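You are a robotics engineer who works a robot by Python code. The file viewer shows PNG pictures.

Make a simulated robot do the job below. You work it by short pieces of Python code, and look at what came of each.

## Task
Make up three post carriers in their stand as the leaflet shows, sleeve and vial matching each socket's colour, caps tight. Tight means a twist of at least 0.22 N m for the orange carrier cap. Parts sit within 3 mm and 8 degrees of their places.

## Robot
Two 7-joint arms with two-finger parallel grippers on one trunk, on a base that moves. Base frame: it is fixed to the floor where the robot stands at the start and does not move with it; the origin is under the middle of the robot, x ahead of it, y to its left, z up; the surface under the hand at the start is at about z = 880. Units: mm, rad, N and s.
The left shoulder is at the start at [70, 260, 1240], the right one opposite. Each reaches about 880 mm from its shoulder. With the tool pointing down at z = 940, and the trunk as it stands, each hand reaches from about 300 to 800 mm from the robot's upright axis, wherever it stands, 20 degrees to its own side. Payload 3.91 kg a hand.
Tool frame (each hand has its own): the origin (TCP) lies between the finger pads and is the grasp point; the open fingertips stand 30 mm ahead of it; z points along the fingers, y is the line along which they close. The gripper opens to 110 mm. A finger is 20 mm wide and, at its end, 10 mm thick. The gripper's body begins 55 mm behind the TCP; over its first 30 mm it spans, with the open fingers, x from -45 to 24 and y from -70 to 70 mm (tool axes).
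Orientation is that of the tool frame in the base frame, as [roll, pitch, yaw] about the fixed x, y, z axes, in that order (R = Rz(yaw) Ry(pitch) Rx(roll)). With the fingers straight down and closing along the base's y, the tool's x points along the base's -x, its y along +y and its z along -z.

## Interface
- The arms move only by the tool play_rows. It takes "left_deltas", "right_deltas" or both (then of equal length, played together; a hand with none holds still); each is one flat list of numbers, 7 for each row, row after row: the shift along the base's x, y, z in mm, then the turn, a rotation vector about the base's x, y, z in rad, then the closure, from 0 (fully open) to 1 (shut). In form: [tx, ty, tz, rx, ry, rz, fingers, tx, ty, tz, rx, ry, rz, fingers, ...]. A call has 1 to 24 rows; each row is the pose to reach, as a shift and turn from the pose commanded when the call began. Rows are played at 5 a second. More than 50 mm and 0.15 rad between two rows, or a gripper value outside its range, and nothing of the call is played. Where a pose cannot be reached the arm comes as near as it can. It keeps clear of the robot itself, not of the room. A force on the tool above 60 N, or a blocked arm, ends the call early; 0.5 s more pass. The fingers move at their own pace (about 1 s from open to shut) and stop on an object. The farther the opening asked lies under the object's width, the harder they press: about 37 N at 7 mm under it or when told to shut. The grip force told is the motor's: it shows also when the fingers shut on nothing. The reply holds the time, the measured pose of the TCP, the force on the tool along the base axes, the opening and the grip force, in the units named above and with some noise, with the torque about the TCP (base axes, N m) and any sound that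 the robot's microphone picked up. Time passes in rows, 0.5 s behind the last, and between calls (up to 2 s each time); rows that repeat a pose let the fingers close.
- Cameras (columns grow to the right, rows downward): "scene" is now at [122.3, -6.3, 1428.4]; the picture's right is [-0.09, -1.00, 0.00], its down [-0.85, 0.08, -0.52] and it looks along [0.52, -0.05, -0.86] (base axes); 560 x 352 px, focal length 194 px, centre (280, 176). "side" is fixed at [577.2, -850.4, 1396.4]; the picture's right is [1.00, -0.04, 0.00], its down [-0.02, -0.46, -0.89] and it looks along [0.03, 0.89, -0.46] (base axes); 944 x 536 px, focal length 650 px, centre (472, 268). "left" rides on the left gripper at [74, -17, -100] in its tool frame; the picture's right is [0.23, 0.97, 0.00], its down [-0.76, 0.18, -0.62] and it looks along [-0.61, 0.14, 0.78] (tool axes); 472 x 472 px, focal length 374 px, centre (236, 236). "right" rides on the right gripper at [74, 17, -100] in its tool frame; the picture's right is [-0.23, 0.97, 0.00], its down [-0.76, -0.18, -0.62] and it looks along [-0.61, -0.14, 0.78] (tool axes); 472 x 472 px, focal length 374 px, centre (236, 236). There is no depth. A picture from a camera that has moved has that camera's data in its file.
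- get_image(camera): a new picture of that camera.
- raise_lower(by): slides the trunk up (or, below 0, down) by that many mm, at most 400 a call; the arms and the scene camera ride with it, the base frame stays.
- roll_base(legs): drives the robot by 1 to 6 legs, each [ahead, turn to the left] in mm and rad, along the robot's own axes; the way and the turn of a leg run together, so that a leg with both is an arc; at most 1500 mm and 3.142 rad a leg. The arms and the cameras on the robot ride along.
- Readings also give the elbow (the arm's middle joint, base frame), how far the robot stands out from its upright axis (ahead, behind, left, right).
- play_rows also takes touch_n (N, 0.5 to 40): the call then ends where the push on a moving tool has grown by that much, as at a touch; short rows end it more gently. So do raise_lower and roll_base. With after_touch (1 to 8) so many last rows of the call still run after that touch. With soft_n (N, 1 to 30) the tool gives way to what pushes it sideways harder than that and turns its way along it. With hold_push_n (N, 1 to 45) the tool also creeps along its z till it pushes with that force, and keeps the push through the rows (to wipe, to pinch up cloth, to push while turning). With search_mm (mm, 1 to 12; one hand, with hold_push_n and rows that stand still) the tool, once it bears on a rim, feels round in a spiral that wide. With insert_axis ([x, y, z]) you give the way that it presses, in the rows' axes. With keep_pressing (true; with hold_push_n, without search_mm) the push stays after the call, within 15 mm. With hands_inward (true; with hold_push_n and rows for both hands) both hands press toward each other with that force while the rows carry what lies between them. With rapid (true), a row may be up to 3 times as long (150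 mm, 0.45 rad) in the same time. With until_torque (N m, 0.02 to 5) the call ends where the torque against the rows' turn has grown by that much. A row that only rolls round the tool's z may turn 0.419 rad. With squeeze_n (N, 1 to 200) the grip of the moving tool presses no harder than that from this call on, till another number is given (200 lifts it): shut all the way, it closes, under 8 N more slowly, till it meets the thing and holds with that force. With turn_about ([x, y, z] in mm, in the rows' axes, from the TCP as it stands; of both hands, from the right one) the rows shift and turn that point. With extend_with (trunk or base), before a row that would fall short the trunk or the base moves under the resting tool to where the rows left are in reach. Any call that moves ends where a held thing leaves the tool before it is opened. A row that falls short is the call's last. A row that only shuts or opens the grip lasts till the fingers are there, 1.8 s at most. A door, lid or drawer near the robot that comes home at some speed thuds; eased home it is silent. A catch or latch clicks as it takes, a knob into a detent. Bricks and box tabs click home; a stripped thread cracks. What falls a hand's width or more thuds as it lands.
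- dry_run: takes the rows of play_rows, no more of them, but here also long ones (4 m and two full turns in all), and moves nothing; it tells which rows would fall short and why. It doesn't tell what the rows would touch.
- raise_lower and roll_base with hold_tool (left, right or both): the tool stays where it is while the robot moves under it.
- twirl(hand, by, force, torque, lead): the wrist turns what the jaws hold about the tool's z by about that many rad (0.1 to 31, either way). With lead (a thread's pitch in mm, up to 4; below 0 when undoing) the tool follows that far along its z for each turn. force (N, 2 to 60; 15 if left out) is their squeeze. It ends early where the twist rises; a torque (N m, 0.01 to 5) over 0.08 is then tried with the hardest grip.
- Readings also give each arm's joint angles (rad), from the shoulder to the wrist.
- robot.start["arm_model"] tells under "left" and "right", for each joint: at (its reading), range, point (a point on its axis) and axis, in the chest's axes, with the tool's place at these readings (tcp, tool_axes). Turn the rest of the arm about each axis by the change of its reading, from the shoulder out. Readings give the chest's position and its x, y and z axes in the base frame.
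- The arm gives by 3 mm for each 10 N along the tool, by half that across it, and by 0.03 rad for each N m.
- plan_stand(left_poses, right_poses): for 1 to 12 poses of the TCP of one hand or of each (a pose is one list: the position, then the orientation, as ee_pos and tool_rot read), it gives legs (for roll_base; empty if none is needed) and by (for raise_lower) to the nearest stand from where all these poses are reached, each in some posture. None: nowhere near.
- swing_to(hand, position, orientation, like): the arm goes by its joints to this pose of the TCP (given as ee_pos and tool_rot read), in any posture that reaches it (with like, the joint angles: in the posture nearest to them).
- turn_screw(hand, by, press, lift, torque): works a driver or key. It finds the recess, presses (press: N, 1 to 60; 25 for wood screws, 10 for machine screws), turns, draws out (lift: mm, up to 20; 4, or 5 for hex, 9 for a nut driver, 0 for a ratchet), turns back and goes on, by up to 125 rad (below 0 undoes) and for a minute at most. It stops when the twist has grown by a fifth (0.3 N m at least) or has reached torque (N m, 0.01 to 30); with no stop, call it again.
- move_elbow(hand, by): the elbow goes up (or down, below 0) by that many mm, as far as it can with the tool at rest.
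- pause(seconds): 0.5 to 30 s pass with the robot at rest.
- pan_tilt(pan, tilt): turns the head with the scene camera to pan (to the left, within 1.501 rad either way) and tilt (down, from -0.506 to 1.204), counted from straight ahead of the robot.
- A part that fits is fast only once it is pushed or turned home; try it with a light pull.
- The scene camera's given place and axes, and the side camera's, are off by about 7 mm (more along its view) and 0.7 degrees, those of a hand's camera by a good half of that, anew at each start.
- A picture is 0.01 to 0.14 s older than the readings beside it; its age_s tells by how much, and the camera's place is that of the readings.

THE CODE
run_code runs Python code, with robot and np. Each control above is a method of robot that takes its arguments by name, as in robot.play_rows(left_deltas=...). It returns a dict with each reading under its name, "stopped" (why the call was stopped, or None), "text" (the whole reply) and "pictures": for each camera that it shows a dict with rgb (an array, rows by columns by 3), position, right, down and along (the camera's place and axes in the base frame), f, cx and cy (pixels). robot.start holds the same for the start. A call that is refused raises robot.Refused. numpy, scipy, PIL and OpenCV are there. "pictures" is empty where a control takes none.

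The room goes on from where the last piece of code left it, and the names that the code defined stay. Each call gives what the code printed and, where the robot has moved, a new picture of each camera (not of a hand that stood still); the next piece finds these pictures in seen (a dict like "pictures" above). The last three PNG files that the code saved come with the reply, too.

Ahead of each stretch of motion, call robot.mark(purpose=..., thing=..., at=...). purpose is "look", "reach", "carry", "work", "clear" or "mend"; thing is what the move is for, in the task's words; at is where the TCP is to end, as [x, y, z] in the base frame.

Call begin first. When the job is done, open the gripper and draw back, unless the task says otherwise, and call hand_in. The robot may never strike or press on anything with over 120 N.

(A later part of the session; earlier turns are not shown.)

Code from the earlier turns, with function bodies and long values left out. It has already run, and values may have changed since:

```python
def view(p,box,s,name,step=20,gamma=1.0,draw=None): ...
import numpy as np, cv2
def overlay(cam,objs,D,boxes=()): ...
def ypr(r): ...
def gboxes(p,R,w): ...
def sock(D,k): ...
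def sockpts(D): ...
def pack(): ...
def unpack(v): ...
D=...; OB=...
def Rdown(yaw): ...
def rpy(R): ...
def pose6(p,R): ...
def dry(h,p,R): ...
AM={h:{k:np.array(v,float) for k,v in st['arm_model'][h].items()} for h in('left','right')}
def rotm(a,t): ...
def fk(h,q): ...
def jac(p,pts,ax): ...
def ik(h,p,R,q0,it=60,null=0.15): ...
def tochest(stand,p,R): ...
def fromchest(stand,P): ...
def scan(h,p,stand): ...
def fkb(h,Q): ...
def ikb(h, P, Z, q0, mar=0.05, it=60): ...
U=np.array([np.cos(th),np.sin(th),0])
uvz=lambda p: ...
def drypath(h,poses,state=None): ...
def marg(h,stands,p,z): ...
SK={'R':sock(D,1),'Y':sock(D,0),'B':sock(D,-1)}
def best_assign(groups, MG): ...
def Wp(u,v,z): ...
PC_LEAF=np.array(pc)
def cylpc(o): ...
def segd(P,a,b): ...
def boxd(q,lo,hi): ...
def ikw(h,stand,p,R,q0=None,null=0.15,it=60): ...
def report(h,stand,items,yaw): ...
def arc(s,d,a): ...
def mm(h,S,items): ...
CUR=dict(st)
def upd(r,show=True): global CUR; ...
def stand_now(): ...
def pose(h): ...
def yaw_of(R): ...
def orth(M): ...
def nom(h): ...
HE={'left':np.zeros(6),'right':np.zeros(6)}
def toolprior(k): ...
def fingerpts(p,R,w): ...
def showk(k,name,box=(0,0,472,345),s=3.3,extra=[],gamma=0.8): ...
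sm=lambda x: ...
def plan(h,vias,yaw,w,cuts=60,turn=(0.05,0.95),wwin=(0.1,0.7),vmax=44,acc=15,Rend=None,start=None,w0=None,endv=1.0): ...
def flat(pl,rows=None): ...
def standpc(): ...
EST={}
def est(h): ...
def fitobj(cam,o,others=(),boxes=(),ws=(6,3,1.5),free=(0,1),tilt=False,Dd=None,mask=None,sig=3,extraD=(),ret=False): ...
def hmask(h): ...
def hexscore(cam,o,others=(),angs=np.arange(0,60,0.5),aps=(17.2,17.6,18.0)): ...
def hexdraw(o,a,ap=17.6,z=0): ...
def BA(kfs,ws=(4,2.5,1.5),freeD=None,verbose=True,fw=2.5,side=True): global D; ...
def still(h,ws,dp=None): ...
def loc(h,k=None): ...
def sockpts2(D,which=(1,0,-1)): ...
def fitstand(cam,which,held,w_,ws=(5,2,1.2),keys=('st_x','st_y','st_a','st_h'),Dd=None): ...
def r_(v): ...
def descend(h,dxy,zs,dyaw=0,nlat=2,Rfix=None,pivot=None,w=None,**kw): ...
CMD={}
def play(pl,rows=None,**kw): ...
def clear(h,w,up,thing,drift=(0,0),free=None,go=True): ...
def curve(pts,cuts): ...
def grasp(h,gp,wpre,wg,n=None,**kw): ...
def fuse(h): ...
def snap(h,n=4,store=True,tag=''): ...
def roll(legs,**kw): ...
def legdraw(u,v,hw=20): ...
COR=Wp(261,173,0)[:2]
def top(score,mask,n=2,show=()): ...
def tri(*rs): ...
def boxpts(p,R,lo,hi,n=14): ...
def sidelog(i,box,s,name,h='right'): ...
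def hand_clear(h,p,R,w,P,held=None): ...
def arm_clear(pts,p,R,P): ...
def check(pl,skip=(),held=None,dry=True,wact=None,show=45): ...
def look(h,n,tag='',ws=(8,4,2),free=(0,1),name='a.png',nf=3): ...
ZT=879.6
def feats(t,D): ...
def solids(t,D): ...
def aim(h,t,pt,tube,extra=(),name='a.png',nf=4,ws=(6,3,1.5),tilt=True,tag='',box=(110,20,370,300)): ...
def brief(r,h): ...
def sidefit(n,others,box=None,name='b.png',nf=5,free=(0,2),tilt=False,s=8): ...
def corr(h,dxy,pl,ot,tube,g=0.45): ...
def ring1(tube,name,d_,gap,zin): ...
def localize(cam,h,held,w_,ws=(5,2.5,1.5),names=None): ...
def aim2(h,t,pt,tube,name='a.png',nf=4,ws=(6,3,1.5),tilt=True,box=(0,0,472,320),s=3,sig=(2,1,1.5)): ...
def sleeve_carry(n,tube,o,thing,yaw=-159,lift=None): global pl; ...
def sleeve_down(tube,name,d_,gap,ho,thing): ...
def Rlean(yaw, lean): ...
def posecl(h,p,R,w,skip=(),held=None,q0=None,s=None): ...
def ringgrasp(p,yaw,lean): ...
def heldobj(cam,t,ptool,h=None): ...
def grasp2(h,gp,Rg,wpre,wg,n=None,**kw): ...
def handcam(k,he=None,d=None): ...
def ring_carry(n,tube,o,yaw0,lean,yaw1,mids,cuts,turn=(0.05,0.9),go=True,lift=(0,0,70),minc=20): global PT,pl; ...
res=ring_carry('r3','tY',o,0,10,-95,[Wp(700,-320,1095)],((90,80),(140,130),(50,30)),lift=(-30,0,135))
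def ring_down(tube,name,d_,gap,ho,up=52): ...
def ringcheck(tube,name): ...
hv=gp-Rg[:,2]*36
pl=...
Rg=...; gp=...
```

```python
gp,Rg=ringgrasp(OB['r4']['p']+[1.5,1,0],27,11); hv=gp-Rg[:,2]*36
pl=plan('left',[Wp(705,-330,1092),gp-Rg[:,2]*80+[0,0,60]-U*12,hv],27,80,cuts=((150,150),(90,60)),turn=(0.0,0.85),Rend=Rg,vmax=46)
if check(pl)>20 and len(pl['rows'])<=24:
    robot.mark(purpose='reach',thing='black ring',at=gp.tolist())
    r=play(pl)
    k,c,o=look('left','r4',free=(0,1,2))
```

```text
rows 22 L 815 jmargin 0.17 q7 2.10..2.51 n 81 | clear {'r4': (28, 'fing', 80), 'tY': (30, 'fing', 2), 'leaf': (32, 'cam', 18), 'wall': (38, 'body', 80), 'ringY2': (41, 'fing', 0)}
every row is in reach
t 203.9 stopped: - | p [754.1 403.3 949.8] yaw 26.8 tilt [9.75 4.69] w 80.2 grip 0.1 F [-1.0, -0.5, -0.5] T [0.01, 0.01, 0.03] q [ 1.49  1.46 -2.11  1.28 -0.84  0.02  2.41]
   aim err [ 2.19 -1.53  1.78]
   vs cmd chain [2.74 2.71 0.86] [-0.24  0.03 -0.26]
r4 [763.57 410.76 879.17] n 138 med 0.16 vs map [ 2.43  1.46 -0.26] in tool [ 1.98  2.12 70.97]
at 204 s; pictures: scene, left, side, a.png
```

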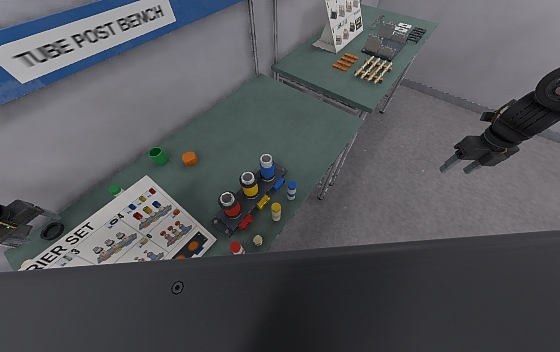

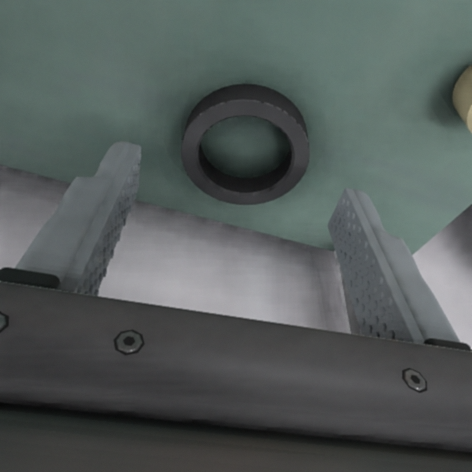

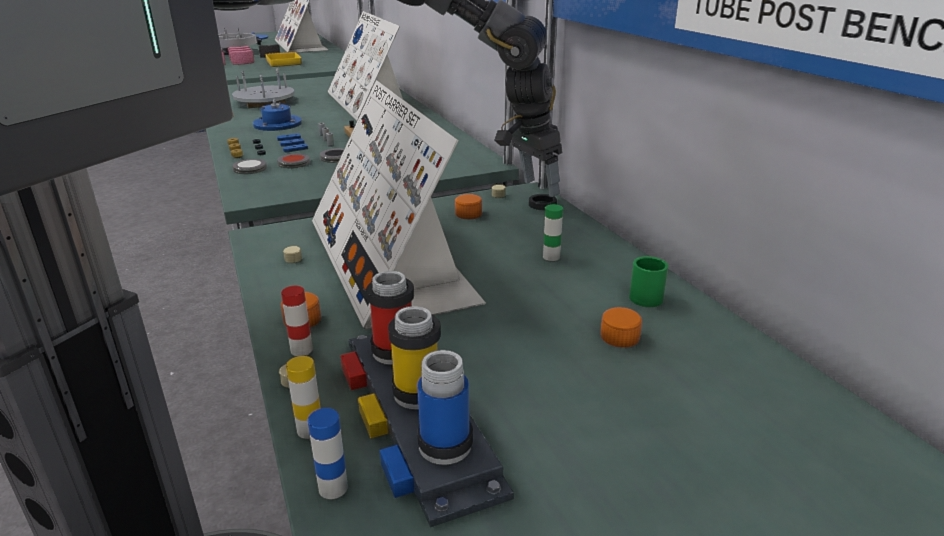

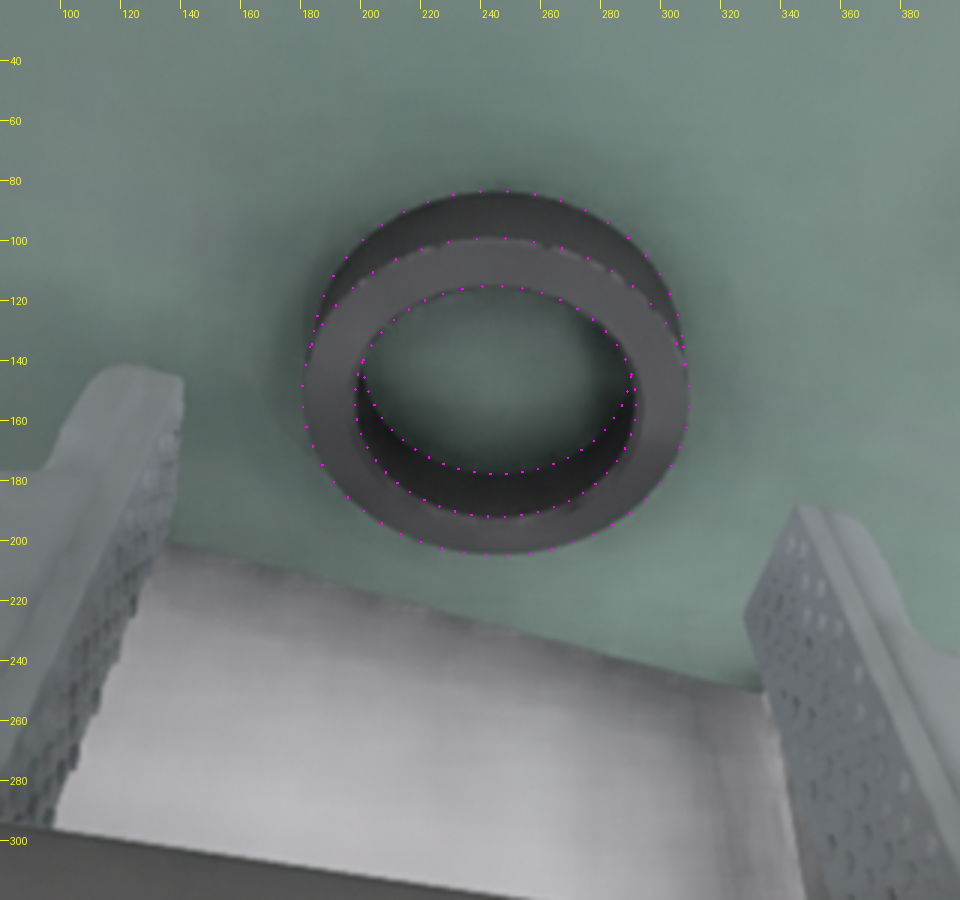

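```python
_plan=plan
def plan(h,vias,yaw,w,**kw):
    pl=_plan(h,vias,yaw,w,**kw)
    if len(pl['rows'])>24 and 'vmax' not in kw: pl=_plan(h,vias,yaw,w,**dict(kw,vmax=49,acc=kw.get('acc',15)+2))
    return pl
res=ring_carry('r4','tB',o,27,11,-90,[Wp(690,-300,1095)],((90,90),(170,150),(55,30)),lift=(-30,0,135)); print(res and res[:2])
```

```text
rows 23 L 904 jmargin 0.16 q7 2.02..2.45 n 90 | clear {'wall': (30, 'body', 0), 'ringY2': (40, 'held', 89), 'leaf': (42, 'cam', 60)}
t 205.6 stopped: - | p [756.9 406.9 913.8] yaw 27.4 tilt [9.78 4.77] w 56.6 grip 11.8 F [0.6, 0.8, 0.4] T [-0.03, 0.0, 0.03] q [ 1.36  1.38 -2.14  1.19 -0.7   0.08  2.46]
   aim err [-2.06 -1.51  1.33]
   vs cmd chain [0.69 1.75 1.62] [-0.38 -0.07  0.12]
rows 23 L 904 jmargin 0.16 q7 2.02..2.45 n 90 | clear {'tB': (1, 'held', 89), 'SB': (27, 'held', 89), 'wall': (32, 'body', 0), 'ringY2': (40, 'held', 89), 'leaf': (42, 'cam', 60)}
every row is in reach
None
at 206 s; pictures: scene, left, side
```

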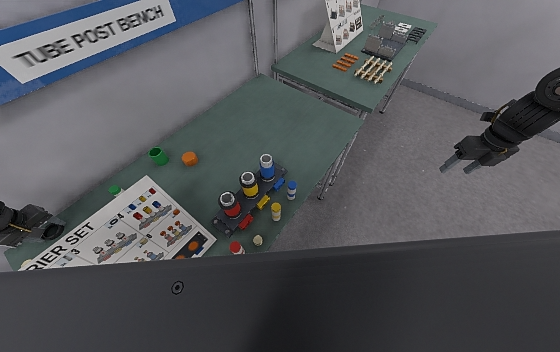

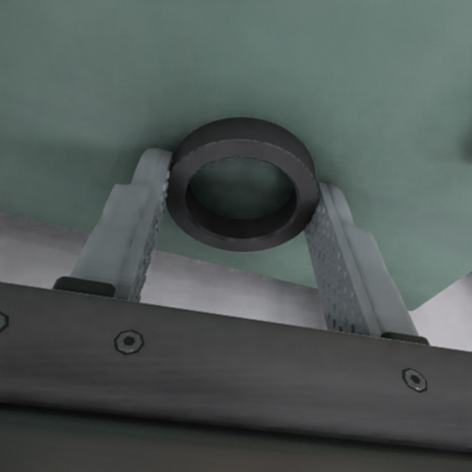

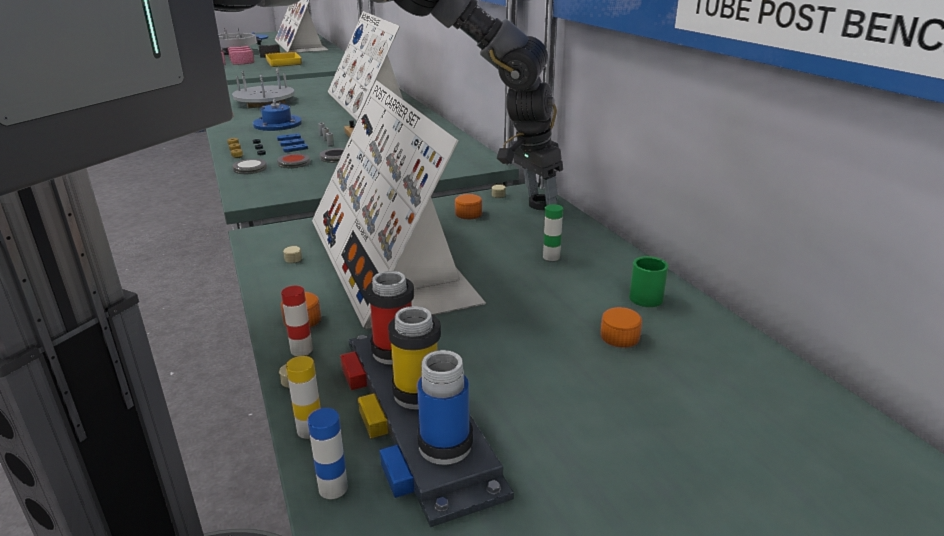

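```python
pl['rows']=[(p_,R_,50.0) for p_,R_,w_ in pl['rows']]
hover=pl['rows'][-1][0]; print(hover)
robot.mark(purpose='carry',thing='black ring',at=(hover-[0,0,37]).tolist())
r=play(pl); OB.pop('r4')
dxy,gap,ho,ot=aim2('left','ring',PT,'tB'); res=(corr('left',dxy,pl,ot,'tB'),gap,ho)
```

```text
[ 560.18 -318.32 1055.38]
t 210.9 stopped: - | p [ 560.5 -320.4 1054.1] yaw -90.1 tilt [ -0.34 -11.27] w 55.9 grip 35.3 F [0.7, 0.7, -0.9] T [0.0, 0.0, -0.01] q [ 1.59  0.16 -1.77  1.65 -1.18 -0.06  1.96]
   aim err [ 0.32 -2.08 -1.28]
   vs cmd chain [1.69 0.53 0.37] [-0.29  0.43 -0.05]
held in tool [ 0.61  0.2  34.68] axis [0.15 0.26] n 123 med 0.26 | loc [-1.16  1.01 -0.35] [-0.04  0.02 -0.  ] n 173 med 0.23
dxy [1.29 0.63] gap 7.5
transient [-1.29  0.45] -> correction [0.71 0.83]
at 211 s; pictures: scene, left, side, a.png
```

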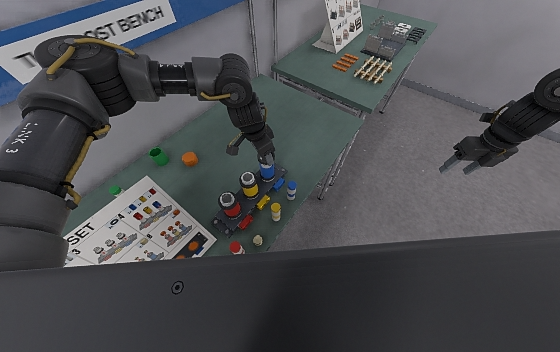

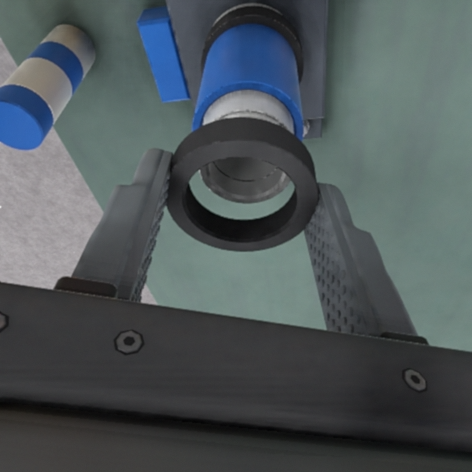

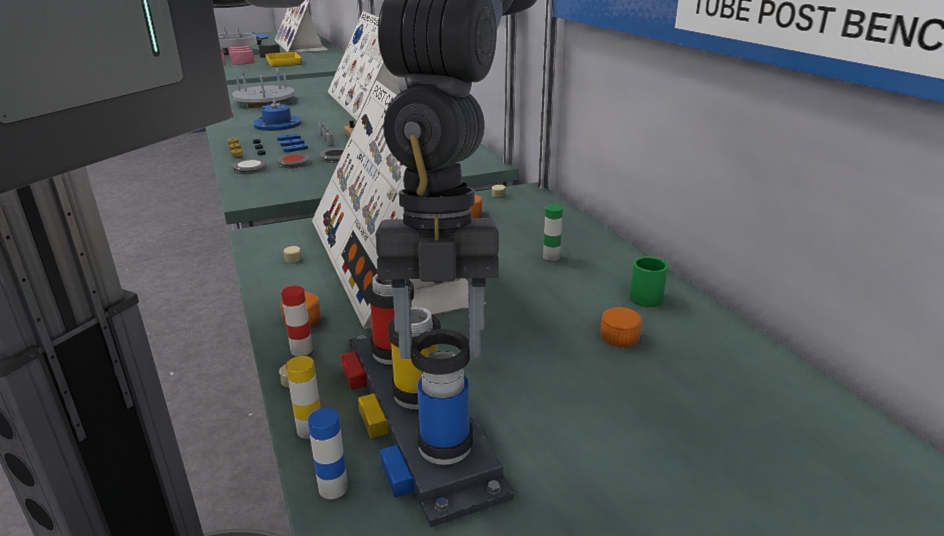

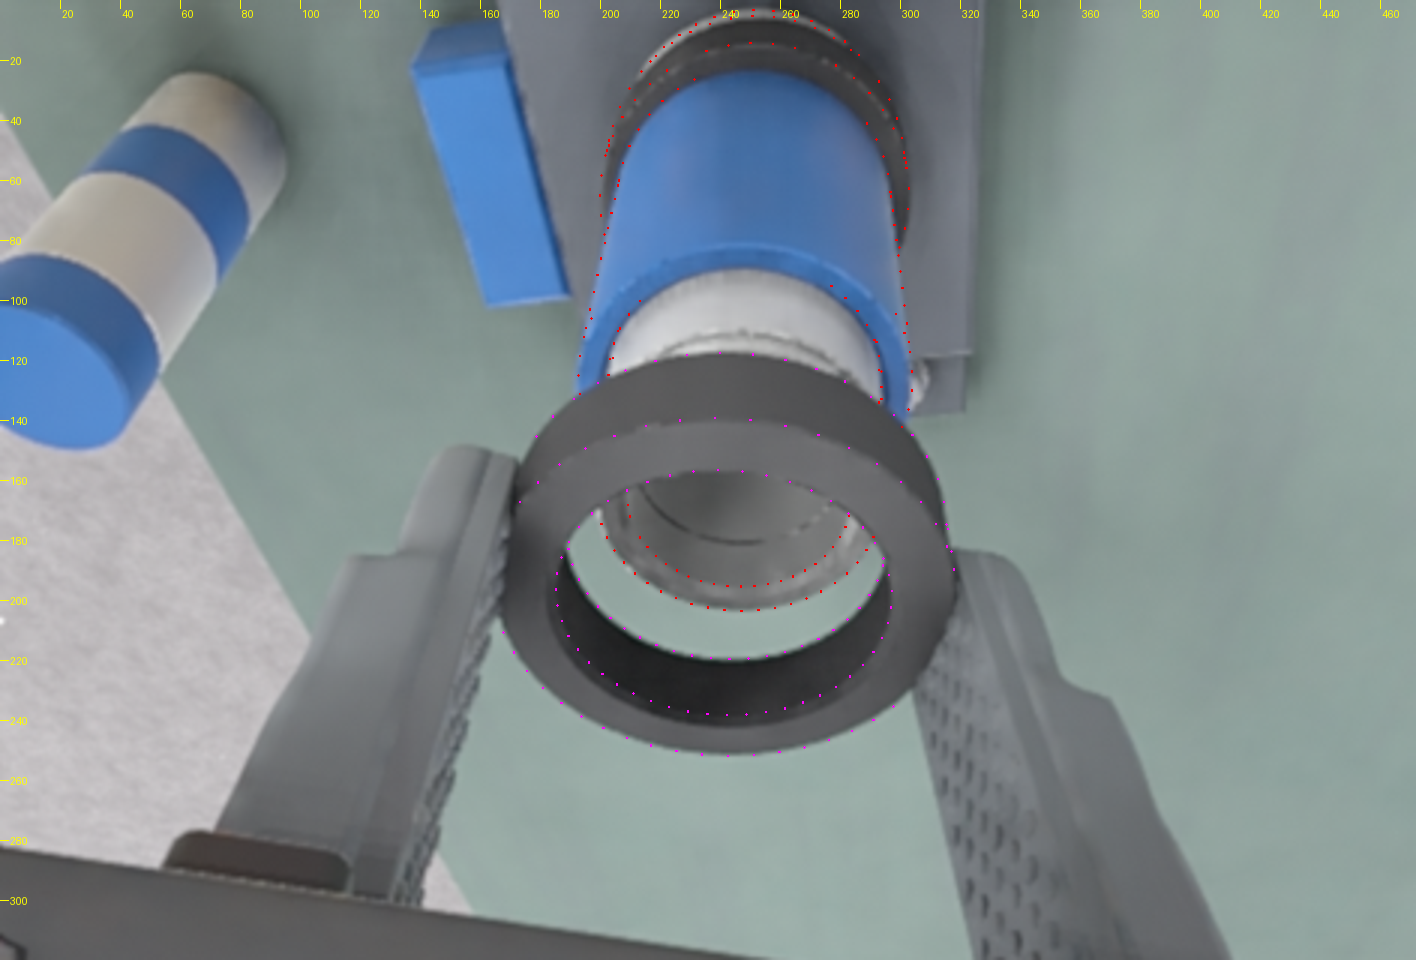

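```python
print(ring_down('tB','ringB2',*res))
if 'ringB2' in OB: ringcheck('tB','ringB2')
```

```text
t 213.7 stopped: stopped in row 12 (left hand): the force on the tool changed by as much as was asked; the comma | p [ 559.8 -318.3 1020.9] yaw -90.1 tilt [ -0.4  -11.27] w 55.9 grip 35.1 F [-0.9, -0.6, 0.8] T [0.04, 0.01, -0.03] q [ 1.53  0.16 -1.8   1.61 -1.15 -0.11  1.92]
   aim err [-1.03 -0.33  6.78]
went down 32.8 of 34.9
t 215.5 stopped: - | p [ 560.7 -318.4 1071.4] yaw -90.1 tilt [ -0.4  -11.27] w 73.3 grip 0.2 F [-0.5, -0.1, -0.6] T [-0.02, 0.02, -0.02] q [ 1.61  0.17 -1.74  1.67 -1.23 -0.04  1.98]
   aim err [ 0.13 -1.37 -1.83]
   vs cmd chain [ 0.9 -0.1 -1.5] [ 0. -0. -0.]
True
tube [ 0.58 -0.49  0.33] 0.24745489470185073
ring rel [-0.08  0.08 96.16] 0.2280395078251571
at 215 s; pictures: scene, left, side, a.png
```

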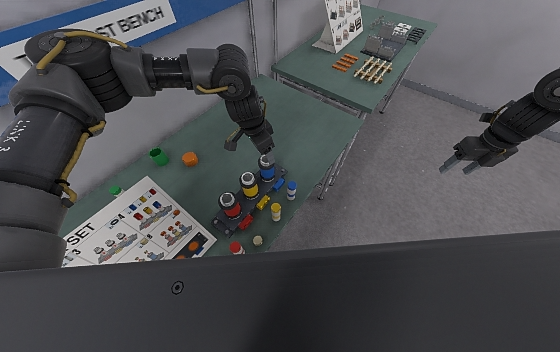

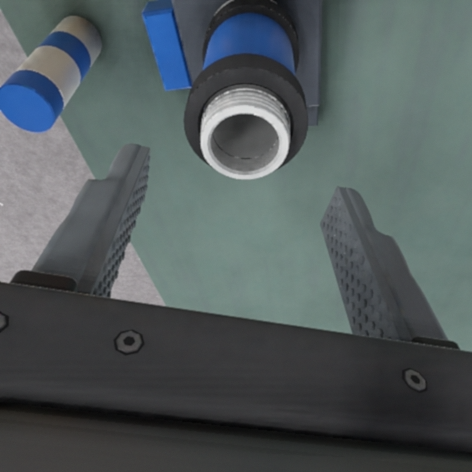

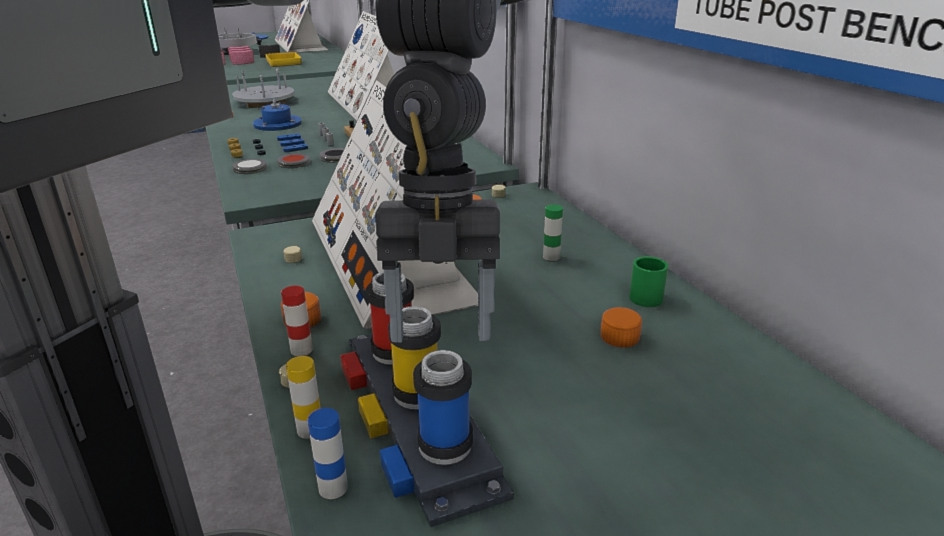

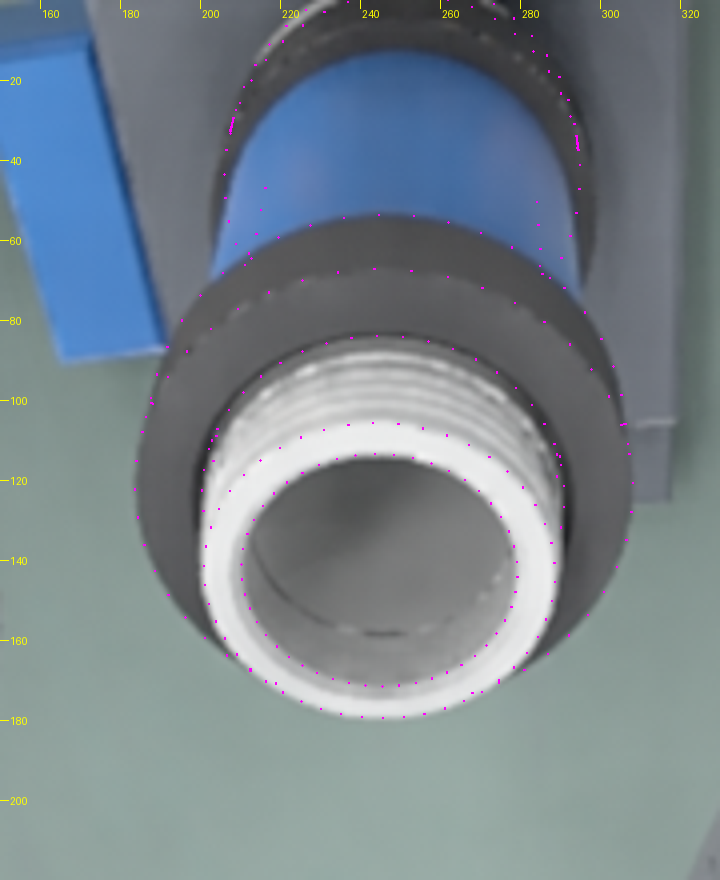

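```python
OB['ringB2']['p']=OB['tB']['p']+[0,0,95.6]
print(SK, COR, [ (n,np.round(uvz(o['p']))) for n,o in OB.items() if n[0] in 'cpv'])
xs=np.arange(-260,161,15.); ys=np.arange(-330,121,15.); As=np.radians(np.arange(-35,51,2.5)); 
G=np.array(np.meshgrid(xs,ys,As,indexing='ij')).reshape(3,-1).T
G=G[np.hypot(G[:,0]-COR[0],G[:,1]-COR[1])>345]
uG=G[:,0]*U[0]+G[:,1]*U[1]; print(uG.max(), uvz(np.r_[stand_now()[:2],0]))
G=G[uG<60]
def mz(h,S,p,zs): return marg(h,S,p,zs)
out=[]
for H in (1280,1320,1360,1400,1430):
    S=np.c_[G,np.full(len(G),H)]
    M={}
    for h in AM:
        for n in('vR','vY','vB'): M[h,n]=mz(h,S,OB[n]['p'],(994,1140))
        for n in('plugA','plugB','plugC'): M[h,n]=mz(h,S,OB[n]['p'],(918,1000))
        for n in('capA','capB','capC'): M[h,n]=mz(h,S,OB[n]['p'],(912,1000))
        for s in 'RYB':
            M[h,'t'+s]=mz(h,S,OB['t'+s]['p'],(1030,1090)); M[h,'T'+s]=mz(h,S,OB['t'+s]['p'],(1045,1150))
    mx=np.maximum; mn=np.minimum
    vial=np.min([mx(mn(M['left','v'+s],M['left','T'+s]),mn(M['right','v'+s],M['right','T'+s])) for s in 'RYB'],0)
    import itertools
    def assign(items,force={}):
        best=np.full(len(S),-999.)
        for perm in itertools.permutations('RYB'):
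            m=np.full(len(S),999.)
            for n,s in zip(items,perm):
                m=mn(m,M['left','t'+s] if n in force else mx(mn(M['left',n],M['left','t'+s]),mn(M['right',n],M['right','t'+s])))
            best=mx(best,m)
        return best
    pl_=assign(['plugA','plugB','plugC'],force={'plugC'}); cp=assign(['capA','capB','capC'])
    tot=mn(mn(vial,pl_),cp); i=np.argsort(-tot)[:3]
    for j in i: print(H,np.round(S[j,:2]),np.degrees(S[j,2]).round(1),'vial %.0f plug %.0f cap %.0f'%(vial[j],pl_[j],cp[j]))
```

```text
{'R': array([ 492.87, -146.27,  899.75]), 'Y': array([ 526.79, -234.99,  899.75]), 'B': array([ 560.7 , -323.71,  899.75])} [181.76 254.98] [('capA', array([ 315., -146.,  879.])), ('capB', array([ 721., -372.,  879.])), ('capC', array([697., 127., 879.])), ('plugA', array([ 278., -291.,  879.])), ('plugB', array([335.,  62., 879.])), ('plugC', array([796., 195., 879.])), ('vB', array([ 287., -493.,  879.])), ('vG', array([ 754., -115.,  879.])), ('vR', array([ 300., -227.,  879.])), ('vY', array([ 281., -394.,  879.]))]
117.17077755913368 [  54. -124.    0.]
1280 [ 145. -330.] 22.5 vial -33 plug 0 cap -38
1280 [ 145. -315.] 20.0 vial -34 plug -8 cap -41
1280 [ -20. -315.] -17.5 vial -41 plug -15 cap -42
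1320 [ 160. -330.] 22.5 vial -37 plug -14 cap -37
1320 [ -50. -165.] -30.0 vial -26 plug -35 cap -42
1320 [ 160. -330.] 20.0 vial -35 plug -17 cap -42
1360 [  -5. -180.] -22.5 vial -35 plug -29 cap -36
1360 [ 100. -255.] 2.5 vial -30 plug -23 cap -36
1360 [ 130. -285.] 10.0 vial -33 plug -0 cap -38
1400 [ 115. -225.] 0.0 vial -31 plug -18 cap -31
1400 [  10. -150.] -25.0 vial -31 plug -27 cap -32
1400 [ 130. -225.] 2.5 vial -32 plug -23 cap -32
1430 [  10. -105.] -32.5 vial -25 plug -19 cap -25
1430 [  25. -120.] -27.5 vial -26 plug -15 cap -26
1430 [  25. -105.] -30.0 vial -26 plug -26 cap -20
at 215 s; pictures: none, as the robot has not moved
```

```python
def margins(S):
    M={}
    for h in AM:
        for n in('vR','vY','vB'):
            if n in OB: M[h,n]=marg(h,S,OB[n]['p'],(994,1140))
        for n in('plugA','plugB','plugC'):
            if n in OB: M[h,n]=marg(h,S,OB[n]['p'],(915,1000))
        for n in('capA','capB','capC'):
            if n in OB: M[h,n]=marg(h,S,OB[n]['p'],(912,1000))
        for s in 'RYB':
            M[h,'t'+s]=marg(h,S,OB['t'+s]['p'],(1030,1090)); M[h,'T'+s]=marg(h,S,OB['t'+s]['p'],(1045,1150))
    return M
F=np.array(stand_now())
cands=[]
for d in np.arange(-340,1,10.):
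    for a in np.radians(np.arange(0,91,2.)):
        cands.append((0,0,d,a))
for a0 in np.radians(np.arange(10,71,5.)):
  for d in np.arange(-300,1,15.):
    for a in np.radians(np.arange(-30,41,5.)):
        cands.append((0,a0,d,a))
cands=np.array(cands)
def path(F,c,n=8):
    s1=arc(F,c[0],c[1]); return np.array([arc(F,c[0]*f,c[1]*f) for f in np.linspace(0,1,n)]+[arc(s1,c[2]*f,c[3]*f) for f in np.linspace(0,1,n)])
PP=np.array([path(F,c) for c in cands]); dc=np.hypot(PP[:,:,0]-COR[0],PP[:,:,1]-COR[1]).min(1)
ok=dc>345; C=cands[ok]; E=PP[ok,-1]; dc=dc[ok]
mx=np.maximum; mn=np.minimum
for H in (1359,1400,1428):
    S=E.copy(); S[:,3]=H; M=margins(S)
    vial=np.min([mn(M['right','v'+s],M['right','T'+s]) for s in 'RYB'],0)
    pA=mn(M['right','plugA'],mx(M['right','tY'],M['right','tB']))
    pBr=mn(M['right','plugB'],M['right','tR']); pBl=mn(M['left','plugB'],M['left','tR'])
    cA=M['right','capA']
    for nm,pB in(('R',pBr),('L',pBl)):
        tot=np.min([vial,pA,pB,cA],0)
        for sel,lab in((C[:,1]==0,'1arc'),(C[:,1]!=0,'turn+arc')):
            j=np.where(sel)[0][np.argmax(tot[sel])]
            print(H,nm,lab,'legs',C[j,0],np.degrees(C[j,1]).round(),C[j,2],np.degrees(C[j,3]).round(),'->',np.round(S[j,:2]),np.degrees(S[j,2]).round(1),'cor %.0f | vial %.0f pA %.0f pB %.0f cA %.0f'%(dc[j],vial[j],pA[j],pB[j],cA[j]))
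```

```text
1359 R 1arc legs 0.0 0.0 -330.0 60.0 -> [-220. -109.] 32.3 cor 357 | vial 45 pA 86 pB 46 cA 155
1359 R turn+arc legs 0.0 20.0 -240.0 40.0 -> [-135. -146.] 32.3 cor 362 | vial 31 pA 100 pB 28 cA 182
1359 L 1arc legs 0.0 0.0 -180.0 20.0 -> [-76. -42.] -7.7 cor 356 | vial 41 pA 63 pB 27 cA 61
1359 L turn+arc legs 0.0 55.0 -150.0 -25.0 -> [ -49. -134.] 2.3 cor 362 | vial 105 pA 116 pB 47 cA 47
1400 R 1arc legs 0.0 0.0 -230.0 56.0 -> [-126.  -97.] 28.3 cor 358 | vial 48 pA 133 pB 50 cA 196
1400 R turn+arc legs 0.0 25.0 -210.0 35.0 -> [-105. -149.] 32.3 cor 362 | vial 34 pA 121 pB 33 cA 192
1400 L 1arc legs 0.0 0.0 -160.0 20.0 -> [-57. -48.] -7.7 cor 356 | vial 50 pA 75 pB 45 cA 61
1400 L turn+arc legs 0.0 50.0 -120.0 -20.0 -> [ -22. -122.] 2.3 cor 362 | vial 84 pA 140 pB 53 cA 58
1428 R 1arc legs 0.0 0.0 -210.0 56.0 -> [-107.  -97.] 28.3 cor 358 | vial 52 pA 148 pB 53 cA 198
1428 R turn+arc legs 0.0 15.0 -180.0 40.0 -> [ -80. -119.] 27.3 cor 362 | vial 30 pA 139 pB 31 cA 195
1428 L 1arc legs 0.0 0.0 -130.0 20.0 -> [-29. -57.] -7.7 cor 357 | vial 75 pA 94 pB 54 cA 58
1428 L turn+arc legs 0.0 20.0 -105.0 5.0 -> [-10. -87.] -2.7 cor 362 | vial 93 pA 130 pB 57 cA 57
at 215 s; pictures: none, as the robot has not moved
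```

```python
H=1424
N=arc(F,-135,np.radians(21)); N[3]=H
M=margins(N[None]); print(N[:2],np.degrees(N[2])); print({h[0]+':'+n:round(float(v[0])) for (h,n),v in M.items()})
cands=np.array([(0,0,d,a) for d in np.arange(40,260,10.) for a in np.radians(np.arange(-50,11,2.))])
PP=np.array([path(N,c) for c in cands]); dc=np.hypot(PP[:,:,0]-COR[0],PP[:,:,1]-COR[1]).min(1); uu=(PP[:,:,:2]@U[:2]).max(1)
ok=(dc>345)&(uu<62); C=cands[ok]; E=PP[ok,-1]; dc=dc[ok]
for H2 in (1424,1390,1360):
    S=E.copy(); S[:,3]=H2; M=margins(S)
    parts=[M['left','plugC'],M['left','capC'],M['left','capB'],M['left','tR'],M['left','tY'],M['right','tB']]
    tot=np.min(parts,0); j=np.argmax(tot)
    print(H2,C[j,2],np.degrees(C[j,3]).round(),np.round(S[j,:2]),np.degrees(S[j,2]).round(1),'cor %.0f'%dc[j],np.round([p_[j] for p_ in parts]))
# sweep of both hands during the arc
clouds={n:cylpc(o) for n,o in OB.items()}; clouds['leaf']=PC_LEAF
for h in AM:
    p,R=pose(h); best=(1e9,)
    for f in np.linspace(0,1,12):
        s=arc(F,-135*f,np.radians(21)*f); Rz=rotm([0,0,1],s[2]-F[2]); pp=Rz@(p-np.r_[F[:2],0])+np.r_[s[:2],H-F[3]]
        for n,P in clouds.items():
            c=hand_clear(h,pp,Rz@R,CUR[h+'_width'],P); k=min(c,key=c.get)
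            if c[k]<best[0]: best=(c[k],n,k,f)
    print(h,best,np.round(uvz(pp)))
```

```text
[-33.66 -56.46] -6.6720782227587625
{'l:vR': 135, 'l:vY': -24, 'l:vB': -200, 'l:plugA': 64, 'l:plugB': 60, 'l:plugC': -61, 'l:capA': 155, 'l:capB': -200, 'l:capC': 28, 'l:tR': 53, 'l:TR': 55, 'l:tY': -35, 'l:TY': -33, 'l:tB': -126, 'l:TB': -125, 'r:vR': 136, 'r:vY': 128, 'r:vB': 173, 'r:plugA': 179, 'r:plugB': -200, 'r:plugC': -200, 'r:capA': 65, 'r:capB': -200, 'r:capC': -200, 'r:tR': 93, 'r:TR': 97, 'r:tY': 95, 'r:TY': 99, 'r:tB': 75, 'r:TB': 76}
1424 140.0 -24.0 [  98. -101.] -30.7 cor 358 [ 71. 188.  49.  58. 150.  55.]
1390 140.0 -22.0 [ 99. -99.] -28.7 cor 357 [ 91. 204.  52.  55. 144.  71.]
1360 130.0 -22.0 [ 89. -96.] -28.7 cor 358 [ 96. 193.  54.  53. 140.  70.]
left (np.float64(70.09296043816795), 'leaf', 'fing', np.float64(1.0)) [ 415. -263. 1135.]
right (np.float64(316.37557594357696), 'vB', 'fing', np.float64(1.0)) [  41. -725. 1148.]
at 215 s; pictures: none, as the robot has not moved
```

```python
g=np.r_[OB['vB']['p'][:2],ZT+93.8+22]
robot.mark(purpose='reach',thing='blue vial',at=g.tolist())
r=upd(robot.raise_lower(by=62),False); print(r['stopped'],stand_now())
for h in AM: EST.pop(h,None); CMD.pop(h,None)
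r=roll([(-135,np.radians(21))]); print(r['text'][:400])
```

```text
None (np.float64(93.1), np.float64(-97.3), np.float64(-0.4829688758565613), np.float64(1420.8))
219.0 None stand [-33.3 -56.4] -7.4 1421.1 L [479.8, -101.0, 1134.1] R [293.1, -665.4, 1144.6] {'left': np.float64(-69.70562443731652), 'right': np.float64(-193.922874421679)}
clock: 219.0
left_ee_pos: [479.8, -101.0, 1134.1]
left_tool_rot: [-3.14, 0.193, 1.925]
left_contact_force: [0.6, 0.3, 0.3]
left_wrist_torque: [0.01, -0.02, -0.01]
left_width: 73.3
left_gripper_force: 0.1
left_joint angles: [1.621, 0.166, -1.745, 1.67, -1.223, -0.042, 1.983]
left_elbow: [447.0, 173.6, 1433.6]
right_ee_pos: [293.1, -665.4, 1144.6]
right_tool_rot: [-3.141, 0.002, -0.243]
right_contac
at 219 s; pictures: scene, right, left, side
```

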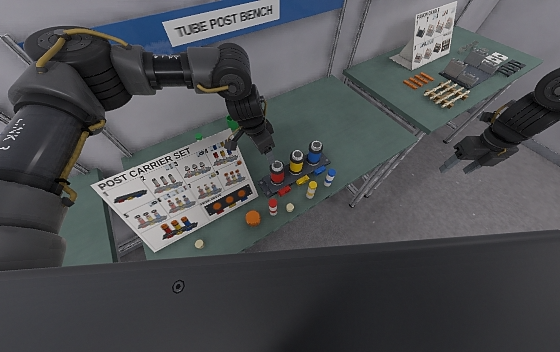

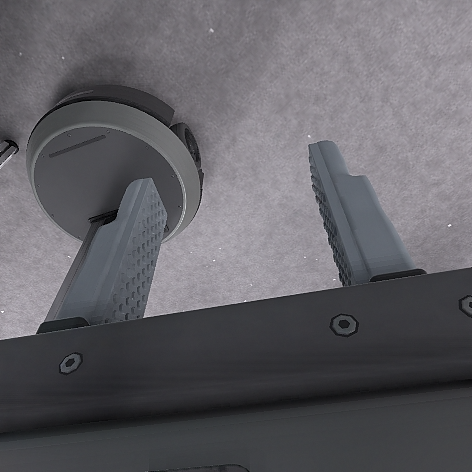

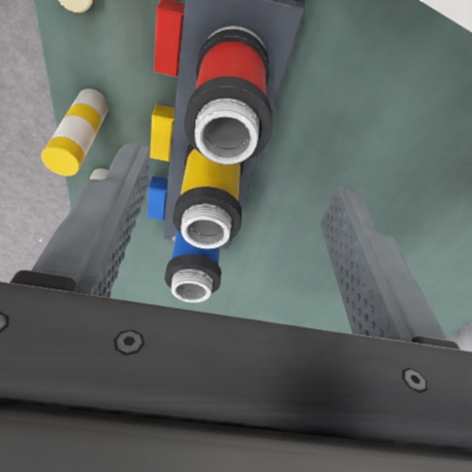

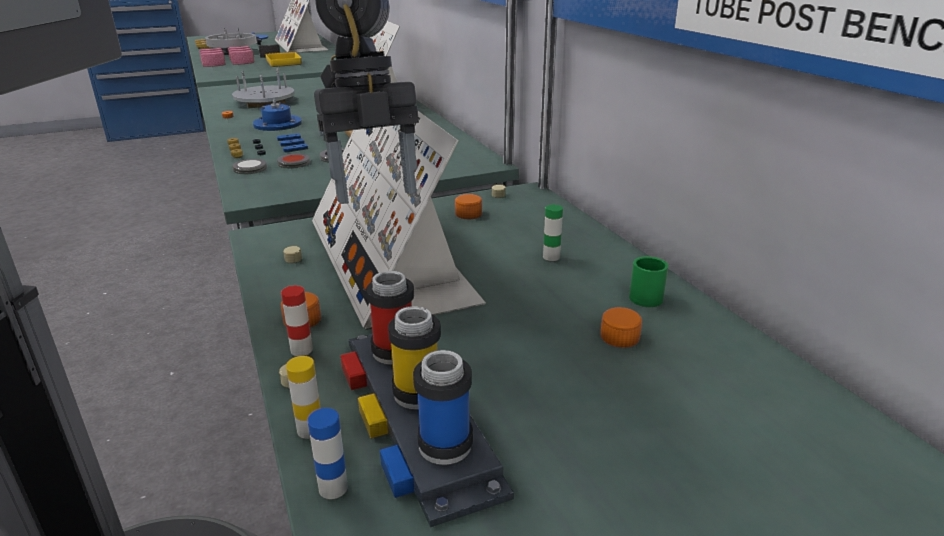

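```python
fuse('left'); fuse('right')
gL=np.r_[OB['plugB']['p'][:2],ZT+17.1+21.5]
plL=plan('left',[gL+[0,0,165],gL+[0,0,45]],-69,52,cuts=((150,80),),turn=(0.05,0.7),wwin=(0.2,0.8))
print(check(plL))
gR=np.r_[OB['vB']['p'][:2],ZT+93.8+21]
plR=plan('right',[gR+[0,0,125],gR+[0,0,26]],-159,52,cuts=((140,70),),turn=(0.05,0.8),wwin=(0.1,0.7))
print(check(plR))
print(HE)
```

```text
rows 15 L 428 jmargin 0.02 q7 1.97..2.31 n 42 | clear {'plugB': (38, 'fing', 41)}
every row is in reach
38.347834785208455
rows 14 L 411 jmargin 0.13 q7 -1.03..-0.77 n 41 | clear {'vB': (20, 'fing', 40)}
every row is in reach
20.470325892898384
{'left': array([ 1.85, -2.92,  1.21,  0.  ,  0.  ,  0.01]), 'right': array([ 2.55,  2.3 , -2.  ,  0.  , -0.01, -0.  ])}
at 219 s; pictures: scene, side
```

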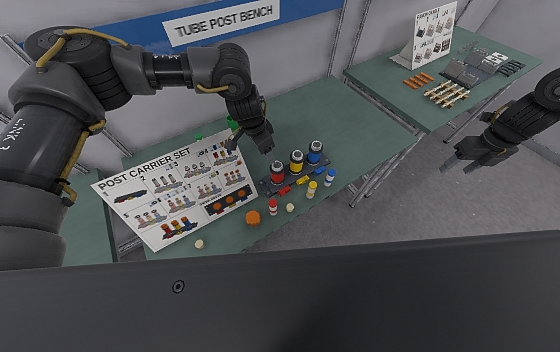

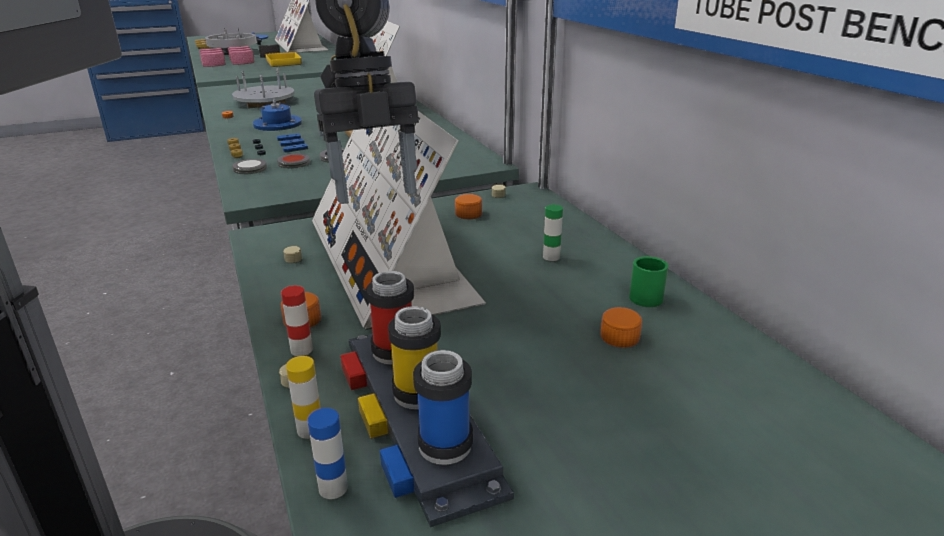

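```python
plL=plan('left',[gL+[0,0,130]+U*22,gL+[0,0,45]],-69,52,cuts=((150,70),),turn=(0.05,0.6),wwin=(0.2,0.8))
if check(plL)>25:
    robot.mark(purpose='reach',thing='cream plug',at=gL.tolist())
    r=play(plL)
    k,c,oPB=look('left','plugB',free=(0,1,2),name='b.png')
    if check(plR)>15:
        robot.mark(purpose='reach',thing='blue vial',at=gR.tolist())
        r=play(plR)
        k,c,o=look('right','vB',free=(0,1,2))
```

```text
rows 14 L 406 jmargin 0.13 q7 1.97..2.22 n 40 | clear {'plugB': (38, 'fing', 39)}
every row is in reach
t 222.2 stopped: - | p [290.9 175.3 962.6] yaw -69.0 tilt [-0.15  0.13] w 51.9 grip 0.1 F [0.5, 0.1, 0.1] T [0.0, -0.02, 0.0] q [ 1.29  0.7  -2.15  2.28 -1.09 -0.64  1.98]
   aim err [-0.09 -2.51 -0.6 ]
plugB [290.49 177.73 879.39] n 76 med 0.14 vs map [-0.49 -0.08 -0.05] in tool [ 1.06  0.9  83.36]
rows 14 L 411 jmargin 0.13 q7 -1.04..-0.77 n 41 | clear {'vB': (20, 'fing', 40)}
every row is in reach
t 225.5 stopped: - | p [ 442.7 -355.7 1019.6] yaw -159.4 tilt [-0.1  -0.07] w 52.3 grip 0.0 F [-0.2, -0.6, -0.5] T [0.02, 0.0, -0.01] q [ 1.53  0.51 -2.02  1.68 -1.12 -0.08 -0.9 ]
   aim err [-1.36  1.57 -0.8 ]
vB [ 444.11 -357.85  880.01] n 133 med 0.13 vs map [ 0.05 -0.58  0.57] in tool [  0.39   1.94 139.73]
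at 226 s; pictures: scene, right, left, side, b.png, a.png
```

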